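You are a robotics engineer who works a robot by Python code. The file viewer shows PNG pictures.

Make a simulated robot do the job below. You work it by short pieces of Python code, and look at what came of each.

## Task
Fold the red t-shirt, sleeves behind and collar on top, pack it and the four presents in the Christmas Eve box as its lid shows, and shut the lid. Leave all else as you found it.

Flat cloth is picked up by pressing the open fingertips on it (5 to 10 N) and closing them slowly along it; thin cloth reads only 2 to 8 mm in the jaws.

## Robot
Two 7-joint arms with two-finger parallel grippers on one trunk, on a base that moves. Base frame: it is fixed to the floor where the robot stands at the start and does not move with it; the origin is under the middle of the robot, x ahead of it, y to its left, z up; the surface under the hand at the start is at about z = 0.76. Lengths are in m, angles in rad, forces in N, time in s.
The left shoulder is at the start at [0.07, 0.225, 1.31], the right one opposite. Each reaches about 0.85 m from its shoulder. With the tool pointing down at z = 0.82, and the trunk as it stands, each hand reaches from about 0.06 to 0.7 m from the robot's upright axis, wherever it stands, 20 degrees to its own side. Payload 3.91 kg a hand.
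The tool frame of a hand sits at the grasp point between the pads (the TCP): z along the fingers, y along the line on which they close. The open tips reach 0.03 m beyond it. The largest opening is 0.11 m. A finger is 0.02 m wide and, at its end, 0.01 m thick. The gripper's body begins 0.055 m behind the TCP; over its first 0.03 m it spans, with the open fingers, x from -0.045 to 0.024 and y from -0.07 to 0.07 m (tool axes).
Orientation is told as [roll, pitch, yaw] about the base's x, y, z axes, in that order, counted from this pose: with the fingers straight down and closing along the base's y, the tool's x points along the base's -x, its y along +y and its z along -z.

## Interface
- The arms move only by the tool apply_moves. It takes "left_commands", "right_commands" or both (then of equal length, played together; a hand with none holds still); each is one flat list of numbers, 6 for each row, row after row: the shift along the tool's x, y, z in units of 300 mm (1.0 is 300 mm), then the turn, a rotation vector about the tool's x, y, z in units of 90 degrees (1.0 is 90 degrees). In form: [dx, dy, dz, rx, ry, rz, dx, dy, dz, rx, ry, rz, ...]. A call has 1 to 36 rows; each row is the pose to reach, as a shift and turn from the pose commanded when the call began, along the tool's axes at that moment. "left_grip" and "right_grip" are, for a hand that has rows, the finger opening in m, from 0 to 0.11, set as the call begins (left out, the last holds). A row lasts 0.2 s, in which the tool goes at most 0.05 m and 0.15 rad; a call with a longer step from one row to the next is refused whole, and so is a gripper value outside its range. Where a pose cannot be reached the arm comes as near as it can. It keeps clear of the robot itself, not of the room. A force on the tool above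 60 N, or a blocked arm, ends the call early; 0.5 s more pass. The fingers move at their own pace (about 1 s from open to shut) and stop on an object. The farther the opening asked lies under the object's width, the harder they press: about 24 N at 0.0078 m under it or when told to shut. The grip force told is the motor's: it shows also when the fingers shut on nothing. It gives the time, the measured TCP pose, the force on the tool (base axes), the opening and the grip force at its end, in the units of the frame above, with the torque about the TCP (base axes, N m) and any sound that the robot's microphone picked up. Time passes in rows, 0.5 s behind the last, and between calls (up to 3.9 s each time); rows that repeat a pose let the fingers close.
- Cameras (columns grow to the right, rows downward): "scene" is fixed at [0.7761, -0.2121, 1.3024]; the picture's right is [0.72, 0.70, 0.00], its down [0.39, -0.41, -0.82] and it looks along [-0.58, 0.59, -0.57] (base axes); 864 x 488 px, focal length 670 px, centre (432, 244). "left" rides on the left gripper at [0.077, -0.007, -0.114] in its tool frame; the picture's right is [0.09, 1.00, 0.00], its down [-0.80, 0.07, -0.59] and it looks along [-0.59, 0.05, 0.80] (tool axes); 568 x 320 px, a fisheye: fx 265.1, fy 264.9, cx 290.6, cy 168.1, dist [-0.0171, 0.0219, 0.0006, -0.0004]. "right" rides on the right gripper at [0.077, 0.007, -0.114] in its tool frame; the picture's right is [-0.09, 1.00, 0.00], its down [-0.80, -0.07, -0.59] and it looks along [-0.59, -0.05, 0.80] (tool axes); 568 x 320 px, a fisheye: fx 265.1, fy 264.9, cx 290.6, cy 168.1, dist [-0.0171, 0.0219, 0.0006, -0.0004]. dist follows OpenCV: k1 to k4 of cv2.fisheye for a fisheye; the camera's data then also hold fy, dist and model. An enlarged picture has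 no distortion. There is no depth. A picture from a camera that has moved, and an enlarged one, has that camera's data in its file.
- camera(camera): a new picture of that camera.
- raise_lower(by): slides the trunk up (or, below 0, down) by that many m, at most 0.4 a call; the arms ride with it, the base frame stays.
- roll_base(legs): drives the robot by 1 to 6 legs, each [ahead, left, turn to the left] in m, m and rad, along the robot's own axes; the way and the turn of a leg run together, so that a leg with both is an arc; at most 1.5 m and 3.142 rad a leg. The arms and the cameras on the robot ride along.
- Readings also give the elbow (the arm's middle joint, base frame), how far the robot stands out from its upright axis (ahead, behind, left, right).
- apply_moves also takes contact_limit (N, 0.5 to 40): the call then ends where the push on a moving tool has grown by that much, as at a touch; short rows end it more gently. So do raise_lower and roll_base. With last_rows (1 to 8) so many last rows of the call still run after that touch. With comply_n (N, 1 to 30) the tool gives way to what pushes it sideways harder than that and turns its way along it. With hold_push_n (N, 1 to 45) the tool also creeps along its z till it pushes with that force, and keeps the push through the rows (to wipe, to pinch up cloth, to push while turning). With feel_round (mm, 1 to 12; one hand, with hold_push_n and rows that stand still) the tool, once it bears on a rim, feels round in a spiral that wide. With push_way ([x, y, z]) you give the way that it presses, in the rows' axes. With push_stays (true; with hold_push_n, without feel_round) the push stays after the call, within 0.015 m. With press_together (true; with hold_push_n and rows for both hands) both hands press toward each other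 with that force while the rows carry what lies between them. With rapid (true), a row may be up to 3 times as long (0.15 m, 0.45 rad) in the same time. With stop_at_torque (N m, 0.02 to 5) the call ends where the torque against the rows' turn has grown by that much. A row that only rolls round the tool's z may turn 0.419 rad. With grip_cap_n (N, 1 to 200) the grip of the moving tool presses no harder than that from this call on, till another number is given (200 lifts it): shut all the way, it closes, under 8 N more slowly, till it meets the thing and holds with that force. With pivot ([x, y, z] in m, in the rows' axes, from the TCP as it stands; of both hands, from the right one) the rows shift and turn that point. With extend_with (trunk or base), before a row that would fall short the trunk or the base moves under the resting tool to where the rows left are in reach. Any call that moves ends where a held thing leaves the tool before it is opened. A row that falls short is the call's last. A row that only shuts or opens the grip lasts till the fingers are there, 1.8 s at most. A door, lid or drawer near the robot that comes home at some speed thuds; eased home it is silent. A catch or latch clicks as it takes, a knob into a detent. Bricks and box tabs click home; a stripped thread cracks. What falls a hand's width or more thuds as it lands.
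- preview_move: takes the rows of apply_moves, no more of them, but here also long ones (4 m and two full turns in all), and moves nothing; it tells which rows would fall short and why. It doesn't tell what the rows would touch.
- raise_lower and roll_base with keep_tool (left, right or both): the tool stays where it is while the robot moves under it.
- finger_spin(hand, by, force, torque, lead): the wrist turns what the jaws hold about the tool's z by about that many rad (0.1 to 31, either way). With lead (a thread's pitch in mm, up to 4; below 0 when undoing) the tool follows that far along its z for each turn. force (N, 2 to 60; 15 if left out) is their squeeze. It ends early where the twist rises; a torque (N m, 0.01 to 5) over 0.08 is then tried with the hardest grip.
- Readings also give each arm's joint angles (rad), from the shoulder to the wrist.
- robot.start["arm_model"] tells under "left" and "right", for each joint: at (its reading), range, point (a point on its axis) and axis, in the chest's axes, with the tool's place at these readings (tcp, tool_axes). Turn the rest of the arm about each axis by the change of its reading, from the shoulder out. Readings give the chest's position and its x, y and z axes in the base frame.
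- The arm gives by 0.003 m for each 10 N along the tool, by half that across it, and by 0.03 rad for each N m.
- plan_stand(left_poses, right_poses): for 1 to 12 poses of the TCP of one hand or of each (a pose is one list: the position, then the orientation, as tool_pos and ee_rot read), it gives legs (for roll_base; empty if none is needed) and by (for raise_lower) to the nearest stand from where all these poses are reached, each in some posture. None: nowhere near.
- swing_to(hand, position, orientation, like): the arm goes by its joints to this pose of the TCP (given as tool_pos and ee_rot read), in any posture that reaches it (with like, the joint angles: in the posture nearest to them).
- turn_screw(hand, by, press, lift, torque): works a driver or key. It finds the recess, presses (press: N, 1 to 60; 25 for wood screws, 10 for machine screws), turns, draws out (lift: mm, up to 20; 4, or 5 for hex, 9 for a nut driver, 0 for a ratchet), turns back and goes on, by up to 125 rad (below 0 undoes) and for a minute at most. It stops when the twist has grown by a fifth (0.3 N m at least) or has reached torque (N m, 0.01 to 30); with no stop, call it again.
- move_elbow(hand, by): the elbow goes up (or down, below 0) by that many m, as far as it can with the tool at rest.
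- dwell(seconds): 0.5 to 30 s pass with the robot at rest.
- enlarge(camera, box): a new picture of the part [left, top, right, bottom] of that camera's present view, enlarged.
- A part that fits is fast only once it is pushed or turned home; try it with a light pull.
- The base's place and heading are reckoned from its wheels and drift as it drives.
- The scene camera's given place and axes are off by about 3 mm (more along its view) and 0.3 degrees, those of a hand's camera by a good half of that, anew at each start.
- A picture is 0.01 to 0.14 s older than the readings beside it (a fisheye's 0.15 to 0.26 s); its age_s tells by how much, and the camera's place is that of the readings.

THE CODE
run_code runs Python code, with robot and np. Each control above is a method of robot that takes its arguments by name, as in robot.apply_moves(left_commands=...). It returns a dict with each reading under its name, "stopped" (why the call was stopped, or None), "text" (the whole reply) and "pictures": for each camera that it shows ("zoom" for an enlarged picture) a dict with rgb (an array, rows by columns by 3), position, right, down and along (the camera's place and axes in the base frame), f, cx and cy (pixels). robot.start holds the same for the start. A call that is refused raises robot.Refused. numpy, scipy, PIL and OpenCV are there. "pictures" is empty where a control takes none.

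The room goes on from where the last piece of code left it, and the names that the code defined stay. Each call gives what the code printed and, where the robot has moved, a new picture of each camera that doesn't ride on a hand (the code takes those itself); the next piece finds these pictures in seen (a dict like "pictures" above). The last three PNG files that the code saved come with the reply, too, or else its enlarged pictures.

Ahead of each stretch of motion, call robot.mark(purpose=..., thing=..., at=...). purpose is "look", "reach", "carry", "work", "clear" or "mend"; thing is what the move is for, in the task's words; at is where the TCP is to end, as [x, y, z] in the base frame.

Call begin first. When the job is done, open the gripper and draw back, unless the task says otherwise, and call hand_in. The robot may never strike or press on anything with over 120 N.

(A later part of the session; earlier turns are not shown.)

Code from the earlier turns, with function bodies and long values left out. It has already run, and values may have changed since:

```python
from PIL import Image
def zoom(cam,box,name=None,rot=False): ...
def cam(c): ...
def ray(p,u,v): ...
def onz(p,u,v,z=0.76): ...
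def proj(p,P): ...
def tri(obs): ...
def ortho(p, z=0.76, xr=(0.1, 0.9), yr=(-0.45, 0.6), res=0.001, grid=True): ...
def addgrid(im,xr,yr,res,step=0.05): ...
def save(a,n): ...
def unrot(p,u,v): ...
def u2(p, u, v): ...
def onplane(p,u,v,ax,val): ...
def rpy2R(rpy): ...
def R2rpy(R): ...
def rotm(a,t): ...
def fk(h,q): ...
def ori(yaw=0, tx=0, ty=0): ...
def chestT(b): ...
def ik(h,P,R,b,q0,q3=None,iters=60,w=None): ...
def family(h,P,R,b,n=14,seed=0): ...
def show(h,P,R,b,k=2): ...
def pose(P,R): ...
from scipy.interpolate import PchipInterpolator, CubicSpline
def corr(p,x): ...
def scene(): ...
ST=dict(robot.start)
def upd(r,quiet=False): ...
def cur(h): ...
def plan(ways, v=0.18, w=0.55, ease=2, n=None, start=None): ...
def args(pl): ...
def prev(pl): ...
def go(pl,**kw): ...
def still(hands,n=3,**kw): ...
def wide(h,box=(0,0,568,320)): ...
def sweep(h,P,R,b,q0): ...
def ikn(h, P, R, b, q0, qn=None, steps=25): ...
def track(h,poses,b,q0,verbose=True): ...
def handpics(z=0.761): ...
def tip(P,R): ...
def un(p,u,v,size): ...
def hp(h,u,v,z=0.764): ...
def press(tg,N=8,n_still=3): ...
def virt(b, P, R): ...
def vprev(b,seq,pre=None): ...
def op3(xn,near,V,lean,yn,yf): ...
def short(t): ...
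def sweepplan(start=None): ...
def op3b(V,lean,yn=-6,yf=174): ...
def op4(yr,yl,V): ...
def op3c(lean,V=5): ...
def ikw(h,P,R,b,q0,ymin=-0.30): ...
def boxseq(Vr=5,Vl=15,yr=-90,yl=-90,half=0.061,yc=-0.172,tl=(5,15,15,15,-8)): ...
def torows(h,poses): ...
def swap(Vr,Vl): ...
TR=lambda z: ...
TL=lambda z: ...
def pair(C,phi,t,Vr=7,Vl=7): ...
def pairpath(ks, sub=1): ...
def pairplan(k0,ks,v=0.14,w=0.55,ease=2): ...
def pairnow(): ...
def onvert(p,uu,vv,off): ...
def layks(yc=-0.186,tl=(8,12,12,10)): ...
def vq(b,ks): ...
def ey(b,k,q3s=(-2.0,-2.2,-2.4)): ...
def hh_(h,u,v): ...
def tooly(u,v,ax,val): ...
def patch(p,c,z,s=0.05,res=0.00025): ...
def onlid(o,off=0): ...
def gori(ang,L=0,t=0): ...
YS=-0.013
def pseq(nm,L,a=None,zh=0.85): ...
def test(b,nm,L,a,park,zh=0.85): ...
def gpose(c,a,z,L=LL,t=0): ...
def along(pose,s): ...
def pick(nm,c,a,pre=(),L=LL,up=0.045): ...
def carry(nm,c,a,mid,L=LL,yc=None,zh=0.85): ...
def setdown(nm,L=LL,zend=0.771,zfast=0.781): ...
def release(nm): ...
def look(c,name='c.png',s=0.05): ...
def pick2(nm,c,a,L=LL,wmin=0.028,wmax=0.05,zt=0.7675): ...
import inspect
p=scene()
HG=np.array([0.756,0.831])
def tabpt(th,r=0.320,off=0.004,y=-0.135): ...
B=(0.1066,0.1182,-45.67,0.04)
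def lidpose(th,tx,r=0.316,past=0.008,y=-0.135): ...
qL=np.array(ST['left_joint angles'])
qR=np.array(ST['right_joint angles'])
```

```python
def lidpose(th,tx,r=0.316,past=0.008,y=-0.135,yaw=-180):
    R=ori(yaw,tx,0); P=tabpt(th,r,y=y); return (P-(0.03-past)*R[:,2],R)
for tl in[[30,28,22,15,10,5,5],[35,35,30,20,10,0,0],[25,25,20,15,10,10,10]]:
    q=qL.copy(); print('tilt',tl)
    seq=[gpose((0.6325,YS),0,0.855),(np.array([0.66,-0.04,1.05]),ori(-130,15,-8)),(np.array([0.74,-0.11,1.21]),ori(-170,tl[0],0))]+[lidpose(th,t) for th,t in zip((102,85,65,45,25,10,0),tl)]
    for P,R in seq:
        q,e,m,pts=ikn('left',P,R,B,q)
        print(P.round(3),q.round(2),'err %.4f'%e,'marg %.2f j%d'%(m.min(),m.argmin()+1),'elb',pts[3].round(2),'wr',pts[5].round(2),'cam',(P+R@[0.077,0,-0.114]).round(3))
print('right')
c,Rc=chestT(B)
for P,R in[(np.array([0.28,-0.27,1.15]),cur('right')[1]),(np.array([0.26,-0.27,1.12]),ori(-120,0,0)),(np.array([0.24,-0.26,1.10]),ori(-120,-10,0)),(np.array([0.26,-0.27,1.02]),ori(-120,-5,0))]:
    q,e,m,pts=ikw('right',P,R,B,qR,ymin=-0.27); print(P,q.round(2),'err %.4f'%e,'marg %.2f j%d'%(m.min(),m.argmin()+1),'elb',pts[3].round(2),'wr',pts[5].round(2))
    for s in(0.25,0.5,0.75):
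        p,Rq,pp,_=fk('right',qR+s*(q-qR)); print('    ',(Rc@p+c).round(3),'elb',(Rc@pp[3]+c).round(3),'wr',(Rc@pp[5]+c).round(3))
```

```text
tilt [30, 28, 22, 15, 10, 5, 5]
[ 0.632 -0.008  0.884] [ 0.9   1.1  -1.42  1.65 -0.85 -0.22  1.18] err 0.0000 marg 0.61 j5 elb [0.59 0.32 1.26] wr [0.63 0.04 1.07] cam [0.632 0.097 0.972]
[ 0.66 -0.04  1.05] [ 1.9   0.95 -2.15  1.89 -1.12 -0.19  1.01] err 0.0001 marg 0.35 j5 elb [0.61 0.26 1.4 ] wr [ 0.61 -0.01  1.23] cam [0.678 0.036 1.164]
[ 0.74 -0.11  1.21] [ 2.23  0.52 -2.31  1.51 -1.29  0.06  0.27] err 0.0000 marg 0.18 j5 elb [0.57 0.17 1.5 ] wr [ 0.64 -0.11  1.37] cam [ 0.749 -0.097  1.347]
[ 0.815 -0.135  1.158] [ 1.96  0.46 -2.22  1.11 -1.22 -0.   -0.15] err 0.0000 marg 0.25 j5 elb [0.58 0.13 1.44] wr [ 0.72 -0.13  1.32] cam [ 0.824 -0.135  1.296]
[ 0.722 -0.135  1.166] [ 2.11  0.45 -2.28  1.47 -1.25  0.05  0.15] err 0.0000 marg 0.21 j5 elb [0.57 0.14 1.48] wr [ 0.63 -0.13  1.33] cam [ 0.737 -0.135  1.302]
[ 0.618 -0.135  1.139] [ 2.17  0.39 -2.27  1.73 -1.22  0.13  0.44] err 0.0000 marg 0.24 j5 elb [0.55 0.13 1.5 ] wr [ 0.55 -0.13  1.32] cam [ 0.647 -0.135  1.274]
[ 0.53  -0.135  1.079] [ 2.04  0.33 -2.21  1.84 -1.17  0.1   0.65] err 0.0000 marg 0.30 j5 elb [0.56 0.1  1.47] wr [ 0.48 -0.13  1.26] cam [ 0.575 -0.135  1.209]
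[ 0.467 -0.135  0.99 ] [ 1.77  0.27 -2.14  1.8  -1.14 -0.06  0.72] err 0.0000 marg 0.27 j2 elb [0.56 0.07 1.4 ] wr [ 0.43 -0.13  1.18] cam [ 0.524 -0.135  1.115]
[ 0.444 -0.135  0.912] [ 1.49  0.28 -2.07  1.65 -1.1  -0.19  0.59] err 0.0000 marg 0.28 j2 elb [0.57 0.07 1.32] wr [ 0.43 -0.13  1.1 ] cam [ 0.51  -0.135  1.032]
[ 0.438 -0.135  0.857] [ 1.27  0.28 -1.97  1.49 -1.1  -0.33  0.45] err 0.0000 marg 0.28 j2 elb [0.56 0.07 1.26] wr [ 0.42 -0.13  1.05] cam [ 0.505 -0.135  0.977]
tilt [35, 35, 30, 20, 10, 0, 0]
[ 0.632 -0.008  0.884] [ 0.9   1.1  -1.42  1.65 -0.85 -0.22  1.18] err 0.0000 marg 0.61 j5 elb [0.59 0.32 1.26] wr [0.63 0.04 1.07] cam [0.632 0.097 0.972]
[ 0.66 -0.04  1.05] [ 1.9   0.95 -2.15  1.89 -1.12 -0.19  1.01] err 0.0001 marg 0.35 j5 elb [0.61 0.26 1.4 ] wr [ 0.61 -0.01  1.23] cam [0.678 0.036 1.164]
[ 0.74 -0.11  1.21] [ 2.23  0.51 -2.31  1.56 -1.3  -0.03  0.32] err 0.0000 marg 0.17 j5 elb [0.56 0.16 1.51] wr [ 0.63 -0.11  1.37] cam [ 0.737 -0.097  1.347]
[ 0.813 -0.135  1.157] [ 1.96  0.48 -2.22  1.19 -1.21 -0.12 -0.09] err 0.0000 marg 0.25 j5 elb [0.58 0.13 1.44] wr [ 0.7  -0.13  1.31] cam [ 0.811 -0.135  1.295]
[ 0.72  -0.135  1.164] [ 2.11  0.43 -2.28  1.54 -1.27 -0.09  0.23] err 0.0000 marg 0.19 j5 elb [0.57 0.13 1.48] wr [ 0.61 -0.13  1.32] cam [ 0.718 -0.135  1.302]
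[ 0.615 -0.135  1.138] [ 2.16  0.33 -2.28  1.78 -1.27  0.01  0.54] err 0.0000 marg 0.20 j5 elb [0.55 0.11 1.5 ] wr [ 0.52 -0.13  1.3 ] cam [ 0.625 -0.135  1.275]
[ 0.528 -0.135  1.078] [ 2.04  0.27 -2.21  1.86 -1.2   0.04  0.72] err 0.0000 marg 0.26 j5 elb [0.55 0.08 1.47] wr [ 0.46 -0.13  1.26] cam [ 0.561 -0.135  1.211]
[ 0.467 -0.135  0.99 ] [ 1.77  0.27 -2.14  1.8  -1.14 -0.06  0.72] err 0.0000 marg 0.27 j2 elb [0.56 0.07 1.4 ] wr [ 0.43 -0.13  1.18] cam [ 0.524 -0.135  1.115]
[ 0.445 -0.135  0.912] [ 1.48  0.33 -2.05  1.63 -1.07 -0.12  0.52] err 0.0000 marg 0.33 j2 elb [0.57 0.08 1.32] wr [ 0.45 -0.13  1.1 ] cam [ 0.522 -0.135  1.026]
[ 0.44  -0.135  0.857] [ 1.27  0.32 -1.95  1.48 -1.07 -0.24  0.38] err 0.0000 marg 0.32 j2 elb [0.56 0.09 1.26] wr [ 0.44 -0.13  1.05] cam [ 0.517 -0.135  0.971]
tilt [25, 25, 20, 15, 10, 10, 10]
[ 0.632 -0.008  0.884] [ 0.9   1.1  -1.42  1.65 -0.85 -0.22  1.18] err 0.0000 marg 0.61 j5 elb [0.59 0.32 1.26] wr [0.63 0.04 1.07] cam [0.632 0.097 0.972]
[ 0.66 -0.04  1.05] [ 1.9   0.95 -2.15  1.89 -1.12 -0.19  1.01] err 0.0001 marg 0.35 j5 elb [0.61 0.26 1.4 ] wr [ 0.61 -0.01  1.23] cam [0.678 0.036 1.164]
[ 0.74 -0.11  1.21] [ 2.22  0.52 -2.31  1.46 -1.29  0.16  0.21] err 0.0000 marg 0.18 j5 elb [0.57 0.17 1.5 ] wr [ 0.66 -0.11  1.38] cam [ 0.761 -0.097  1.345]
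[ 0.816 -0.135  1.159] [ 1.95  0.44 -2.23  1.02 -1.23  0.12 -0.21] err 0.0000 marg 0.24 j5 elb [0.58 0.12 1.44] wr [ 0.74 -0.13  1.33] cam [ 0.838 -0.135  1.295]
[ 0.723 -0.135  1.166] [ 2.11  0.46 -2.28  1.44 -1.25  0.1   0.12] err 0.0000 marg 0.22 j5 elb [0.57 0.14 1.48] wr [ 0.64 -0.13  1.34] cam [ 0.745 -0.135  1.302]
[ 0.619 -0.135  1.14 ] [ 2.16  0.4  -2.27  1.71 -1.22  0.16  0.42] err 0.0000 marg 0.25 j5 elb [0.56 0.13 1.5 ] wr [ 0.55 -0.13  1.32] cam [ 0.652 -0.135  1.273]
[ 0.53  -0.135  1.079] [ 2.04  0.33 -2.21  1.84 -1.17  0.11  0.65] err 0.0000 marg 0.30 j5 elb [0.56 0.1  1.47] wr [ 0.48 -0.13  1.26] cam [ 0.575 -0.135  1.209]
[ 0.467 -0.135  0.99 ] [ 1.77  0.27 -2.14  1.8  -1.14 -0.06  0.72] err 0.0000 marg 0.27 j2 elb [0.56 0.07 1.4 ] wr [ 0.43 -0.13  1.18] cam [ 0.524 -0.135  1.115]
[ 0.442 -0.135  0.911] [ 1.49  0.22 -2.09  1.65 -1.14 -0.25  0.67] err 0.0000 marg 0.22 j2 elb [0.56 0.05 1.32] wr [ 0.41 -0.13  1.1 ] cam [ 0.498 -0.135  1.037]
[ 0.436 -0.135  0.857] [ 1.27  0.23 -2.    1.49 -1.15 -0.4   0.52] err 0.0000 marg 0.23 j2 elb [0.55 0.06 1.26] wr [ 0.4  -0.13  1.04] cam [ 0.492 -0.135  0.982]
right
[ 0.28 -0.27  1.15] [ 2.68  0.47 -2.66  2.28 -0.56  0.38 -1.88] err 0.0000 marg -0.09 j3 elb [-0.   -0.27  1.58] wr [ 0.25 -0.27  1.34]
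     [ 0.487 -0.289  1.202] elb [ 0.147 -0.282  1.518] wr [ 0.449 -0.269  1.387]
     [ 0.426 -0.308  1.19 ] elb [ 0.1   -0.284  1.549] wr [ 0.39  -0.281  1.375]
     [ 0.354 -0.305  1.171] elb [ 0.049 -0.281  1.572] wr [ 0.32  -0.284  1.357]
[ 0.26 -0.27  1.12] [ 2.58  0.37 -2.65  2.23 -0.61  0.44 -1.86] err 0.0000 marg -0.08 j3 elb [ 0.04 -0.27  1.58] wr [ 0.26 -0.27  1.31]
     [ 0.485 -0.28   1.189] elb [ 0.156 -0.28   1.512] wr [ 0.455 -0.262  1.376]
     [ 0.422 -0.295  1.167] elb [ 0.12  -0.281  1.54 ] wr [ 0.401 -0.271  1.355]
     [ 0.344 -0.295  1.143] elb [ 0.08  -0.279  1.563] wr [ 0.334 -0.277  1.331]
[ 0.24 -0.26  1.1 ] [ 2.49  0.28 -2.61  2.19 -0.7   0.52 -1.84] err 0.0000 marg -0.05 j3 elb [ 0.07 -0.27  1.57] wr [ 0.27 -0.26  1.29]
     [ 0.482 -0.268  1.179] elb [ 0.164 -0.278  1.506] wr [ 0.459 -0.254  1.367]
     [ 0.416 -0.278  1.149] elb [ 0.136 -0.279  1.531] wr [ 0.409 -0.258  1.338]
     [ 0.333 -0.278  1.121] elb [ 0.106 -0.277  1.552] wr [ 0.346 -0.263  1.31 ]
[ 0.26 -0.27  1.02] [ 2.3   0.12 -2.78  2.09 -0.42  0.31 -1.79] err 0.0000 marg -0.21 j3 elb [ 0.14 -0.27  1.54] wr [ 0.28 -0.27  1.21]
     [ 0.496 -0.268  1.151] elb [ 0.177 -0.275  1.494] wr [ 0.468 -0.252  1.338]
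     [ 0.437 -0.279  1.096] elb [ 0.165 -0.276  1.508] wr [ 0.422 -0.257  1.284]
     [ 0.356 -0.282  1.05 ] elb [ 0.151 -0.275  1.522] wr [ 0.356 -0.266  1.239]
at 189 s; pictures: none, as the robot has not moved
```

```python
for P,R in[(np.array([0.27,-0.255,1.12]),ori(-125,-5,0)),(np.array([0.28,-0.26,1.12]),ori(-135,-5,-5)),(np.array([0.27,-0.27,1.12]),ori(-140,-8,-10))]:
  for q3 in(-2.35,-2.45):
    q,e,pts=ik('right',P,R,B,[2.5,0.4,-2.45,2.2,-0.8,0.4,-1.8],q3=q3); print(P,q.round(2),'err %.4f'%e,'elb',pts[3].round(3),'wr',pts[5].round(2),'cam',(P+R@[0.077,0,-0.114]).round(3))
    print('     min elbow y',min((Rc@fk('right',qR+s*(q-qR))[2][3]+c)[1] for s in np.linspace(0,1,11)).round(3),'min tcp y',min((Rc@fk('right',qR+s*(q-qR))[0]+c)[1] for s in np.linspace(0,1,11)).round(3))
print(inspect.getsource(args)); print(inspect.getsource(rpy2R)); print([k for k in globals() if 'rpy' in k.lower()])
```

```text
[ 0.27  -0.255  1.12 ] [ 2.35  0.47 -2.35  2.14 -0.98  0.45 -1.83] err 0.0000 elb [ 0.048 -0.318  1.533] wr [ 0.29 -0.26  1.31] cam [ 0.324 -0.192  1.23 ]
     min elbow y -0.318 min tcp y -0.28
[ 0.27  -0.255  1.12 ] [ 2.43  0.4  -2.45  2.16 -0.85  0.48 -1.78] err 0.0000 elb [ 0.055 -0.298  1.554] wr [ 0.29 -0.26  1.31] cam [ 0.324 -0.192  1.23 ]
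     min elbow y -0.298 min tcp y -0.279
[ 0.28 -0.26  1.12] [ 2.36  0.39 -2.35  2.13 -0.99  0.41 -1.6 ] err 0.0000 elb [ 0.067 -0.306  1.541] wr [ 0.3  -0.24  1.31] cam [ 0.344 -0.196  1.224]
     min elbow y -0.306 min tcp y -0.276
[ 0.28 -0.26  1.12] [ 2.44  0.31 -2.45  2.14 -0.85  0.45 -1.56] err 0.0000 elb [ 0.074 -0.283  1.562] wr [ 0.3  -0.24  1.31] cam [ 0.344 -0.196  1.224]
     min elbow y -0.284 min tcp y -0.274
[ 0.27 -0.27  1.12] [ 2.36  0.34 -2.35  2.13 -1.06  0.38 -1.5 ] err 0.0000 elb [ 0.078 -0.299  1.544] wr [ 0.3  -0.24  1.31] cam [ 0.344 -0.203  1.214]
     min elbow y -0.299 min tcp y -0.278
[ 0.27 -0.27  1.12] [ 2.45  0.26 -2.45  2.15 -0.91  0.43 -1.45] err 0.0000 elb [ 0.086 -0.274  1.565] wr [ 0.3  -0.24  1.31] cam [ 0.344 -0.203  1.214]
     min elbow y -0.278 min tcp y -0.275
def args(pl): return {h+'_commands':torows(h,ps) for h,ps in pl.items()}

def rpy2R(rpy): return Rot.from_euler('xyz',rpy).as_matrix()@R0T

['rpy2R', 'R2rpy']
at 189 s; pictures: none, as the robot has not moved
```

```python
W1=(np.array([0.635,-0.025,1.04]),ori(-120,6,-4))
pl=plan({'left':[gpose((0.6325,YS),0,0.815),gpose((0.6325,YS),0,0.86),W1]},v=0.16,w=0.5)
r=prev(pl)
if 'every row' in r['text']:
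    robot.mark(purpose='clear',thing='yellow present',at=W1[0].tolist())
    go(pl)
    H=handpics()
    pz=zoom('left',[124,0,444,320],'c.png',rot=True)
```

```text
preview rows 11 : every row is in reach
t 191.9 stopped None
  left [0.6337, -0.0252, 1.0402] [0.129, -0.007, -2.096] F [0.3, -0.8, -2.4] open 0.0446 0.0 
      q [1.44, 1.033, -1.555, 1.873, -1.431, -0.209, 1.096] elb [0.614, 0.28, 1.328]
  right [0.5387, -0.2597, 1.2001] [0.155, 0.089, -2.08] F [0.7, -1.2, -0.9] open 0.0562 0.0 
      q [2.04, 0.037, -1.953, 1.203, -1.213, 0.497, -2.199] elb [0.193, -0.275, 1.479]
  >> left joints allow a turn about the tool's z of: [4.189, -1.92]
at 192 s; pictures: scene, a.png, b.png, c.png
```

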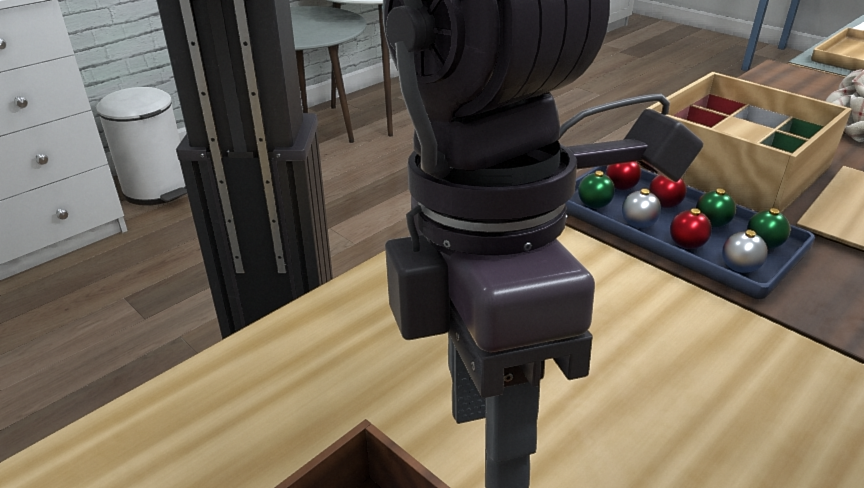

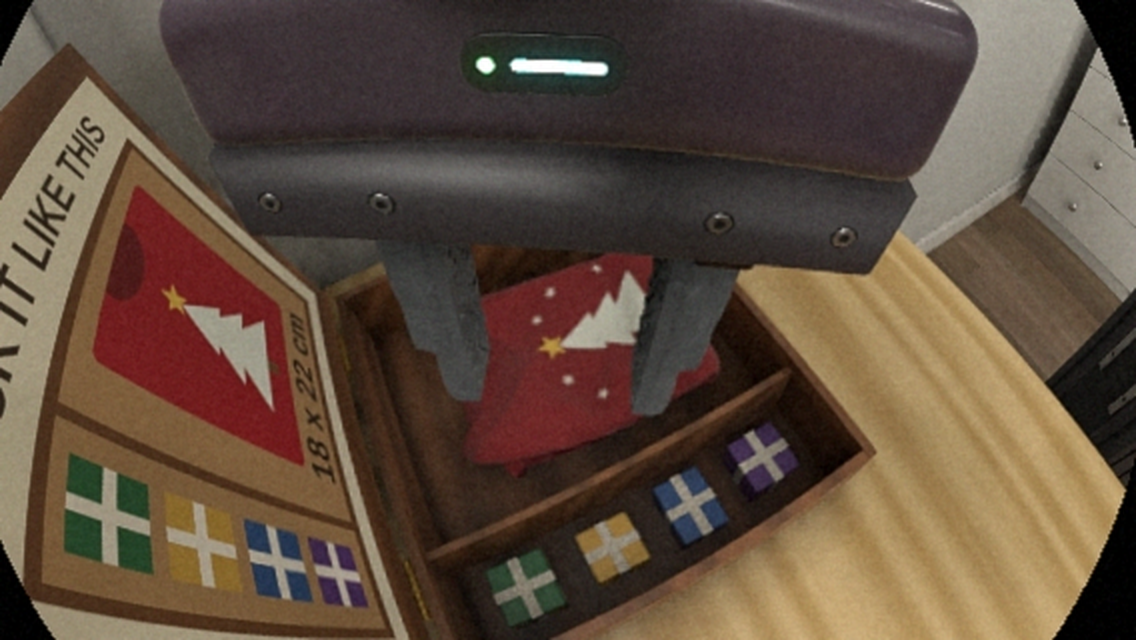

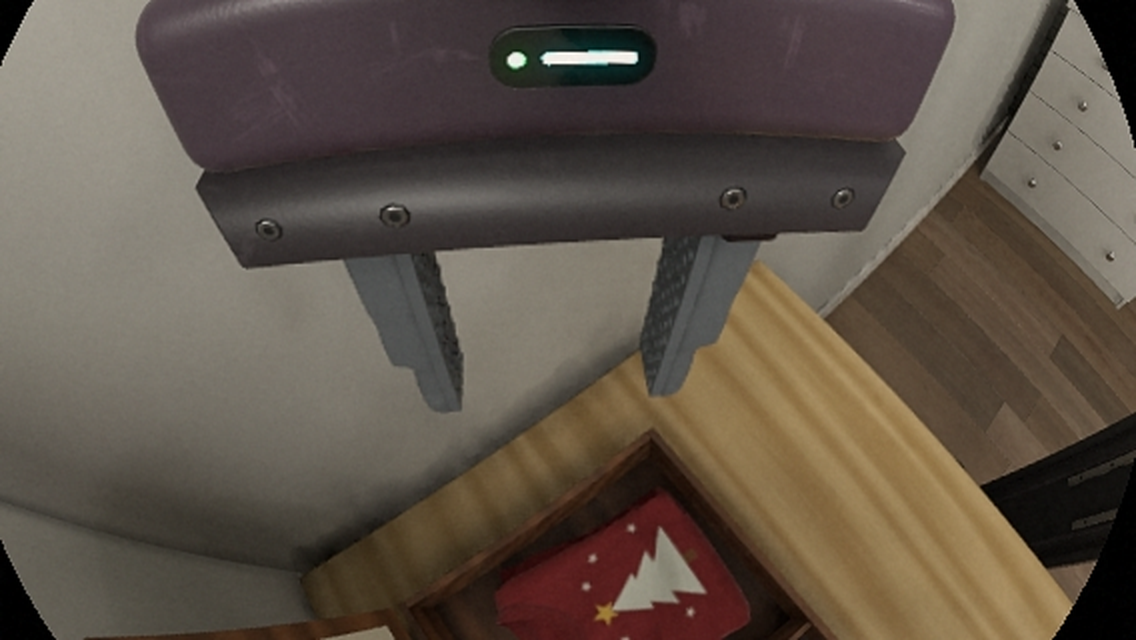

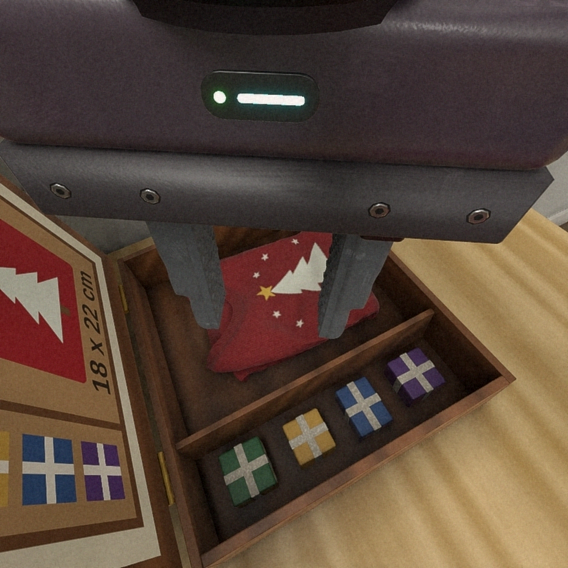

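```python
qR=np.array(ST['right_joint angles'])
P,R=np.array([0.265,-0.275,1.12]),ori(-130,-8,-10)
q,e,pts=ik('right',P,R,B,[2.4,0.35,-2.4,2.15,-0.95,0.4,-1.6],q3=-2.40); print(q.round(2),e,pts[3].round(3),pts[5].round(3),(P+R@[0.077,0,-0.114]).round(3))
ey=min((Rc@fk('right',qR+s*(q-qR))[2][3]+c)[1] for s in np.linspace(0,1,11)); print(ey, R2rpy(R))
if e<1e-3 and ey>-0.305:
    robot.mark(purpose='clear',thing='lid',at=P.tolist())
    upd(robot.swing_to(hand='right',position=P.tolist(),orientation=[float(v) for v in R2rpy(R)],like=q.tolist()))
    print(ST['chest position'])
```

```text
[ 2.4   0.33 -2.4   2.15 -1.01  0.39 -1.67] 3.4092970123731327e-06 [ 0.075 -0.293  1.552] [ 0.292 -0.242  1.305] [ 0.33  -0.199  1.214]
-0.2925446245400397 [ 0.00679403 -0.22296468 -2.28192405]
t 194.1 stopped None
  left [0.6338, -0.0258, 1.0401] [0.129, -0.007, -2.094] F [-1.6, 0.1, -1.0] open 0.0446 0.0 
      q [1.44, 1.031, -1.553, 1.868, -1.431, -0.208, 1.094] elb [0.614, 0.28, 1.327]
  right [0.2649, -0.2749, 1.1202] [0.007, -0.223, -2.278] F [-0.8, -1.8, -0.3] open 0.0562 0.0 
      q [2.398, 0.374, -2.374, 2.182, -1.044, 0.375, -1.672] elb [0.071, -0.299, 1.549]
[0.1137, 0.1178, 1.349]
at 194 s; pictures: scene
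```

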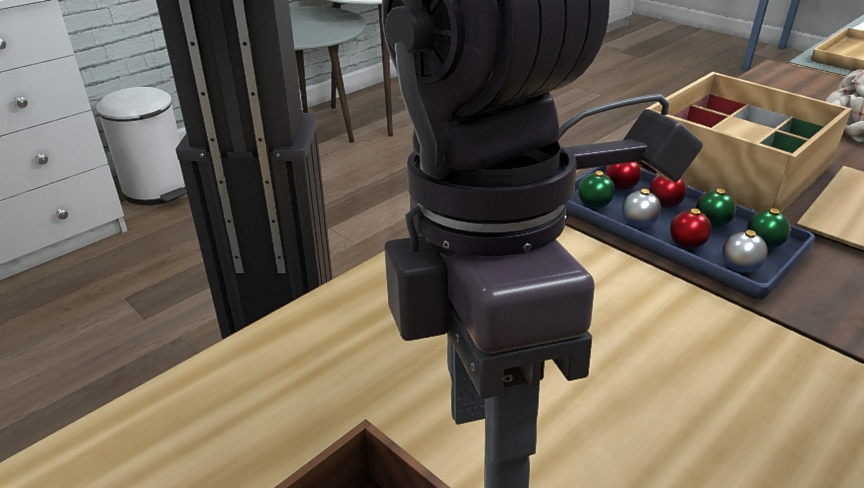

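```python
TH=[102.6,85,65,45,25,10,0]; TL=[35,32,25,17,10,5,5]
G0=lidpose(TH[0],TL[0]); PRE=along(G0,0.045)
mid=(np.array([0.69,-0.085,1.15]),ori(-155,22,-2))
full={'left':[mid,PRE,G0]+[lidpose(a,t) for a,t in zip(TH[1:],TL[1:])]}
r0=prev(full)
pl=plan({'left':[mid,PRE]},v=0.16,w=0.5); r=prev(pl); print(PRE[0])
if 'every row' in r['text'] and 'every row' in r0['text']:
    robot.mark(purpose='reach',thing='lid',at=PRE[0].tolist())
    go(pl,left_grip=0.096)
    H=handpics()
```

```text
preview rows 9 : every row is in reach
preview rows 14 : every row is in reach
[ 0.79040731 -0.135       1.19340031]
t 197.4 stopped None
  left [0.7898, -0.1356, 1.1931] [-0.005, 0.604, 3.138] F [-0.1, 2.1, -1.4] open 0.0961 0.0 
      q [2.058, 0.499, -2.18, 1.312, -1.316, -0.108, -0.03] elb [0.583, 0.143, 1.467]
  right [0.2642, -0.275, 1.1202] [0.007, -0.223, -2.278] F [-0.5, -2.3, 0.5] open 0.0562 0.1 
      q [2.396, 0.374, -2.374, 2.185, -1.042, 0.372, -1.669] elb [0.071, -0.3, 1.55]
  >> left joints allow a turn about the tool's z of: [3.142, -3.142]
at 197 s; pictures: scene, a.png, b.png
```

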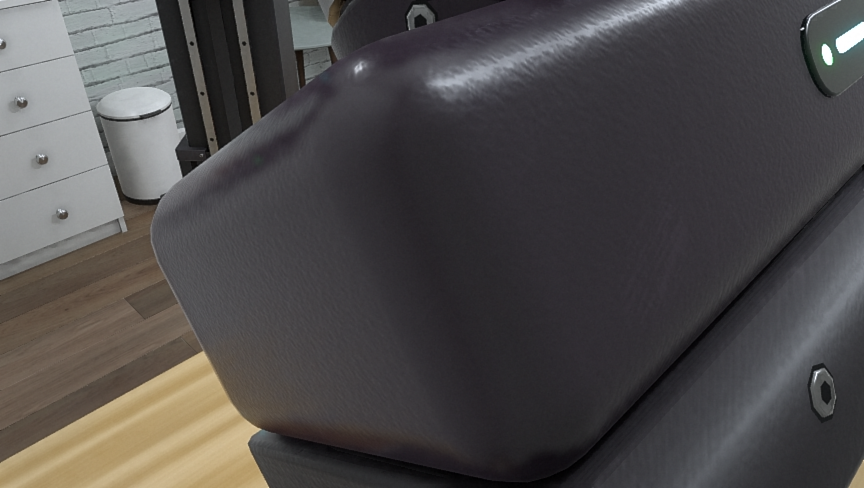

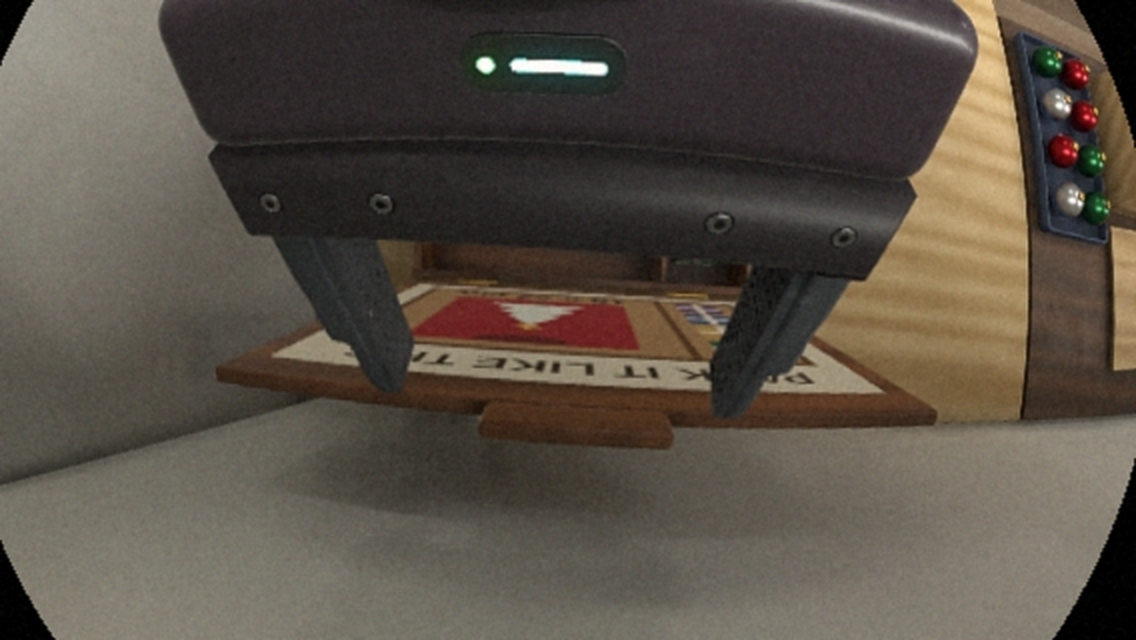

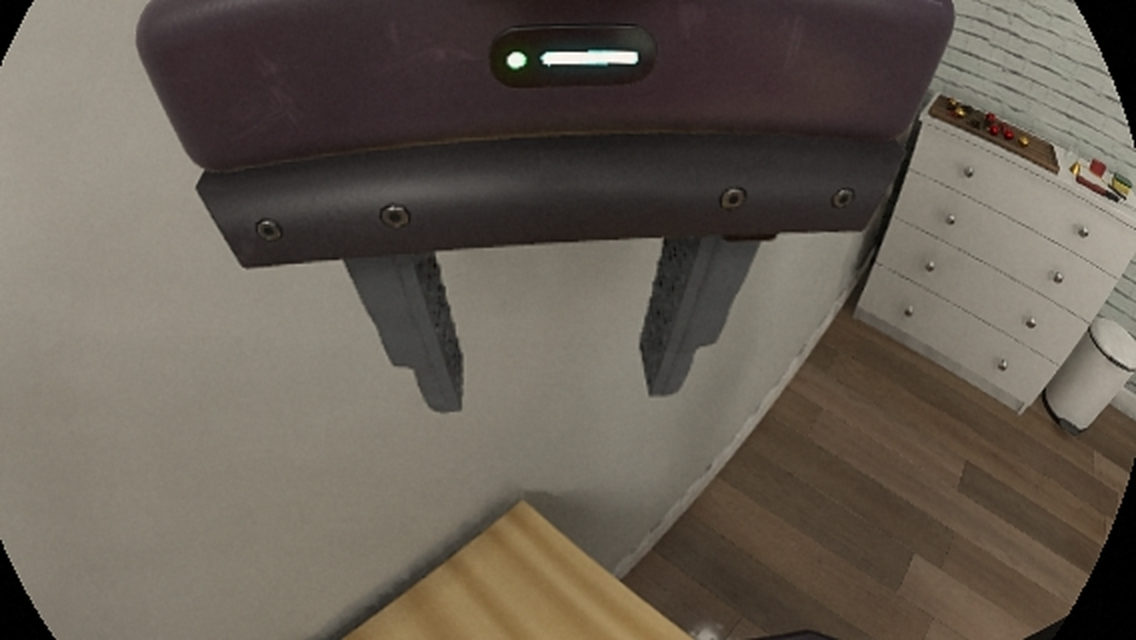

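```python
pz=zoom('left',[210,50,350,150]); print({k:v for k,v in pz.items() if k!='rgb'},pz['rgb'].shape)
from PIL import ImageDraw
im=Image.fromarray(pz['rgb']); s=2; im=im.resize((im.width*s,im.height*s),Image.LANCZOS); d=ImageDraw.Draw(im)
for r_,o_,col in[(0.304,0,'yellow'),(0.304,0.008,'orange'),(0.326,0,'cyan'),(0.326,0.008,'lime')]:
    for y in(-0.170,-0.100):
        u,v=(proj(pz,tabpt(102.6,r_,o_,y))+0.5)*s; d.ellipse([u-3,v-3,u+3,v+3],outline=col)
im.save('a.png')
for name,(u,v) in dict(cl=(218,369),cl2=(217,379),cr=(936,412),cr2=(936,422)).items(): print(name,[hp('left',u,v,z) for z in(1.124,1.128,1.132)])
```

```text
{'position': array([ 0.7882, -0.1284,  1.3311]), 'right': array([ 0.0719, -0.9963,  0.0456]), 'down': array([-0.997 , -0.0704,  0.0335]), 'along': array([-0.0301, -0.0479, -0.9984]), 'f': 972.0, 'cx': 329.1, 'cy': 558.6, 'age_s': 0.195} (568, 568, 3)
cl [array([ 0.8246, -0.2941,  1.124 ]), array([ 0.8239, -0.2909,  1.128 ]), array([ 0.8232, -0.2877,  1.132 ])]
cl2 [array([ 0.8294, -0.2946,  1.124 ]), array([ 0.8286, -0.2914,  1.128 ]), array([ 0.8278, -0.2882,  1.132 ])]
cr [array([0.8204, 0.043 , 1.124 ]), array([0.8197, 0.0397, 1.128 ]), array([0.8191, 0.0364, 1.132 ])]
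cr2 [array([0.8251, 0.0438, 1.124 ]), array([0.8244, 0.0405, 1.128 ]), array([0.8237, 0.0372, 1.132 ])]
at 197 s; pictures: a.png
```

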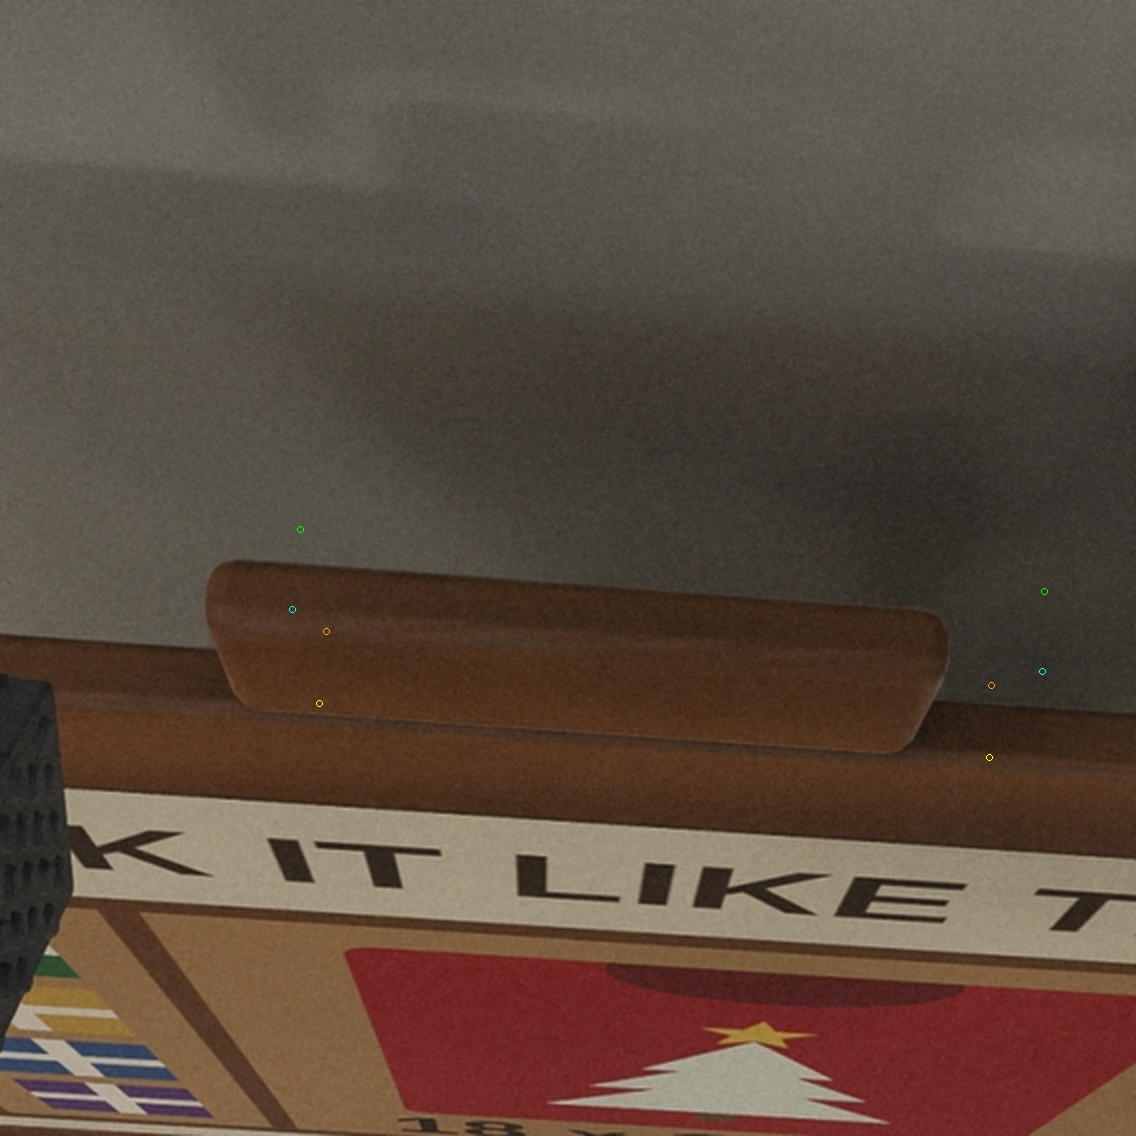

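```python
for n,(u,v,z) in dict(bl=(240,706,1.127),br=(908,752,1.127),tl=(206,600,1.148),tr=(949,650,1.148)).items(): print(n,onz(pz,u/2-0.5,v/2-0.5,z).round(4))
def lidpose(th,tx,r=0.319,past=0.008):
    R=rotm([0,0,1],np.radians(0.7))@ori(-180,tx,0); P=tabpt(th,r,off=0.003-0.001*th/102.6); P[1]=-0.1265-0.0125*(0.828-P[0])
    return (P-(0.03-past)*R[:,2],R)
G0=lidpose(102.6,35); print(G0[0],G0[0]+0.022*G0[1][:,2])
pl=plan({'left':[along(G0,0.018),G0]},v=0.07,w=0.5,ease=1)
robot.mark(purpose='reach',thing='lid',at=G0[0].tolist())
r=go(pl)
pz=zoom('left',[200,40,380,200],'a.png')
```

```text
bl [ 0.8215 -0.0918  1.127 ]
br [ 0.8223 -0.1615  1.127 ]
tl [ 0.8276 -0.0919  1.148 ]
tr [ 0.8286 -0.1613  1.148 ]
[ 0.81492179 -0.12665992  1.15990251] [ 0.82753953 -0.12650576  1.14188116]
t 198.8 stopped None
  left [0.8149, -0.1273, 1.1614] [0.0, 0.618, -3.133] F [2.3, 0.7, -1.2] open 0.0961 0.0 
      q [2.002, 0.511, -2.232, 1.265, -1.225, -0.134, -0.052] elb [0.589, 0.143, 1.452]
  right [0.264, -0.2748, 1.1203] [0.007, -0.223, -2.278] F [-0.4, -2.3, 0.7] open 0.0562 0.0 
      q [2.395, 0.374, -2.374, 2.185, -1.042, 0.37, -1.669] elb [0.071, -0.3, 1.55]
  >> left joints allow a turn about the tool's z of: [2.967, -3.142]
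at 199 s; pictures: scene, a.png
```

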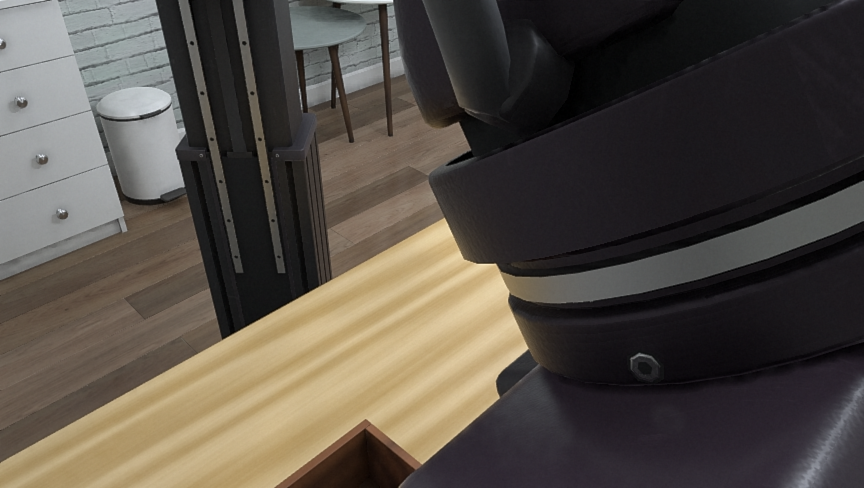

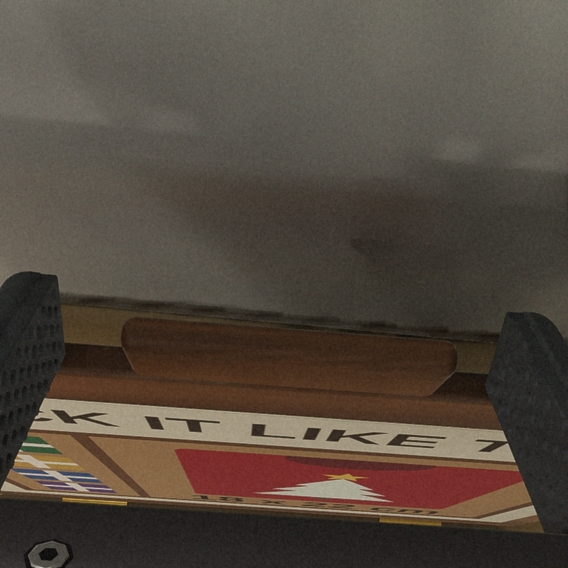

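```python
a=onz(pz,121,328,1.148); b=onz(pz,458,352,1.148); print(a,b,np.linalg.norm(a-b))
P,R=cur('left'); print('tips',P+0.03*R[:,2],'tab in tool',R.T@((a+b)/2-P))
if abs(np.linalg.norm(a-b)-0.07)<0.002:
    r=robot.apply_moves(left_commands=[0.0]*6*2,left_grip=0.05,grip_cap_n=15); upd(r)
    pz=zoom('left',[200,40,380,200],'a.png')
```

```text
[ 0.82909698 -0.09200677  1.148     ] [ 0.83024087 -0.16171137  1.148     ] 0.06971399021796247
tips [ 0.83228155 -0.12715064  1.13694883] tab in tool [ 0.00427585 -0.00031401  0.01948061]
t 200.6 stopped None
  left [0.8153, -0.1284, 1.1614] [0.002, 0.623, -3.131] F [1.0, -0.2, 1.2] open 0.0698 14.4 
      q [2.002, 0.51, -2.232, 1.265, -1.223, -0.14, -0.051] elb [0.589, 0.142, 1.452]
  right [0.264, -0.2753, 1.1201] [0.007, -0.223, -2.278] F [-0.2, -2.6, 0.6] open 0.0562 0.0 
      q [2.395, 0.374, -2.374, 2.185, -1.042, 0.37, -1.669] elb [0.071, -0.3, 1.55]
  >> left joints allow a turn about the tool's z of: [2.967, -3.142]
at 201 s; pictures: scene, a.png
```

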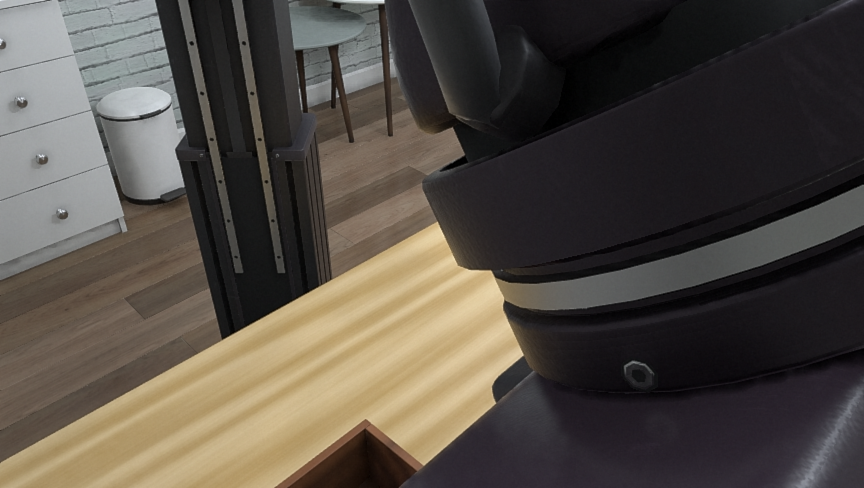

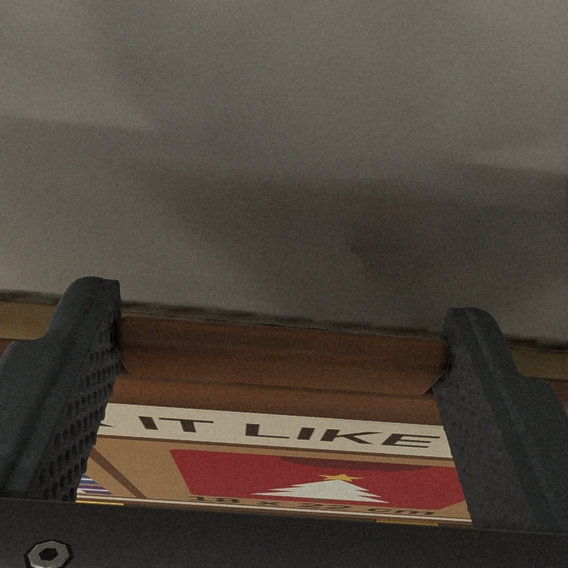

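```python
tilt=PchipInterpolator([0,10,25,45,65,85,102.6],[5,6,10,17,25,31,35.4])
def arc(a0,a1,step,e0=2,e1=1):
    N=int(np.ceil(abs(a1-a0)/step+(e0+e1)/2))
    wt=np.array([min(1,(i+1)/(e0+1),(N-i)/(e1+1)) for i in range(N)])
    return {'left':[lidpose(a,float(tilt(max(a,0)))) for a in a0+(a1-a0)*np.cumsum(wt)/wt.sum()]}
pl=arc(102.6,55,4.5); r=prev(pl)
if 'every row' in r['text']:
    robot.mark(purpose='work',thing='lid',at=lidpose(0,5)[0].tolist())
    go(pl); print(pl['left'][-1][0])
    H=handpics(); pz=zoom('left',[200,40,380,200],'b.png')
```

```text
preview rows 13 : every row is in reach
t 203.6 stopped None
  left [0.5667, -0.1297, 1.1133] [0.0, 0.368, -3.126] F [3.6, 0.7, -1.9] open 0.0698 14.9 
      q [2.103, 0.374, -2.173, 1.868, -1.286, 0.063, 0.63] elb [0.562, 0.114, 1.485]
  right [0.2643, -0.2758, 1.1199] [0.005, -0.222, -2.278] F [0.2, -2.1, 0.3] open 0.0562 0.1 
      q [2.396, 0.374, -2.374, 2.187, -1.044, 0.374, -1.67] elb [0.07, -0.299, 1.549]
  >> left joints allow a turn about the tool's z of: [3.665, -2.443]
[ 0.56713665 -0.12975856  1.11425103]
at 204 s; pictures: scene, a.png, b.png
```

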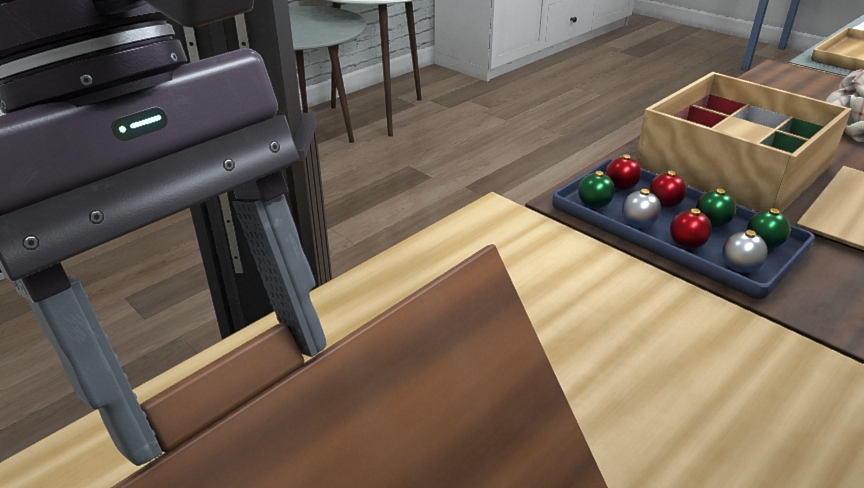

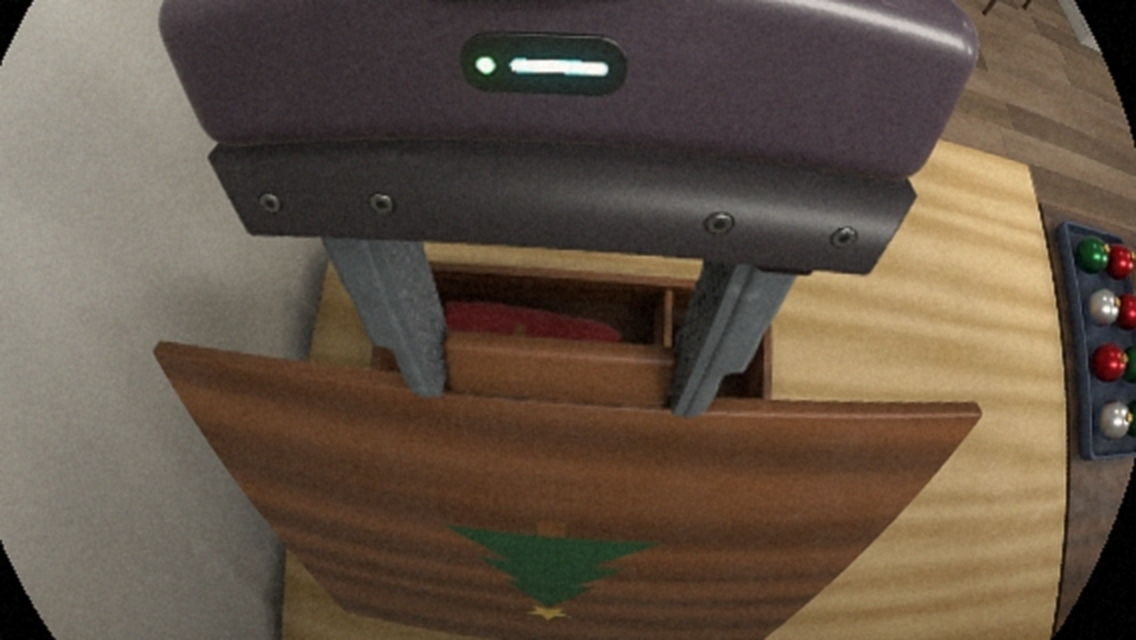

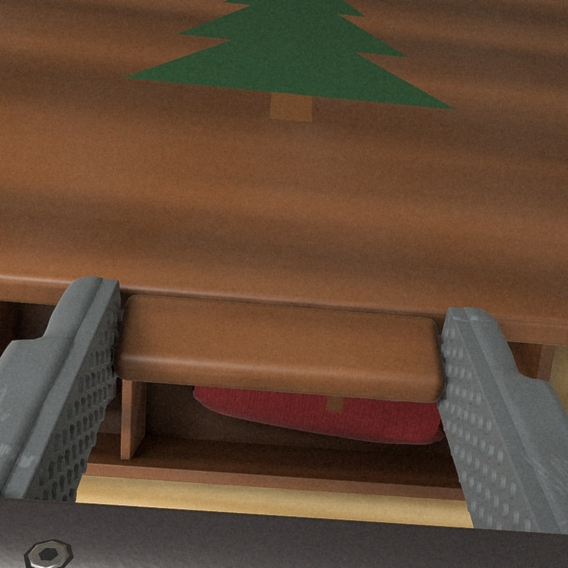

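```python
P,R=cur('left')
def intool(u,v,yy):
    o,d=ray(pz,u,v); o=R.T@(o-P); d=R.T@d; return (o+d*(yy-o[1])/d[1]).round(4)
print('tip edge',intool(116,362,-0.035),intool(443,385,0.035),'root',intool(124,296,-0.035),intool(437,318,0.035))
pl=arc(55,2.2,4.0,e0=1,e1=3); r=prev(pl)
if 'every row' in r['text']:
    go(pl); print(pl['left'][-1][0])
    H=handpics(); pz=zoom('left',[200,40,380,200],'b.png')
```

```text
tip edge [-0.0002 -0.035   0.0126] [-0.0074  0.035   0.0251] root [ 0.0088 -0.035   0.0237] [0.0002 0.035  0.0429]
preview rows 16 : every row is in reach
t 207.3 stopped None
  left [0.4348, -0.1312, 0.869] [0.0, 0.093, -3.129] F [3.1, -0.5, -1.5] open 0.0698 14.1 
      q [1.452, 0.197, -2.185, 1.599, -0.993, -0.211, 0.642] elb [0.555, 0.048, 1.304]
  right [0.2639, -0.2754, 1.12] [0.007, -0.222, -2.278] F [-0.5, -0.8, 0.3] open 0.0562 0.0 
      q [2.395, 0.374, -2.374, 2.185, -1.042, 0.37, -1.67] elb [0.071, -0.3, 1.55]
  >> left joints allow a turn about the tool's z of: [3.84, -2.618]
[ 0.43538812 -0.1314071   0.86813446]
at 207 s; pictures: scene, a.png, b.png
```

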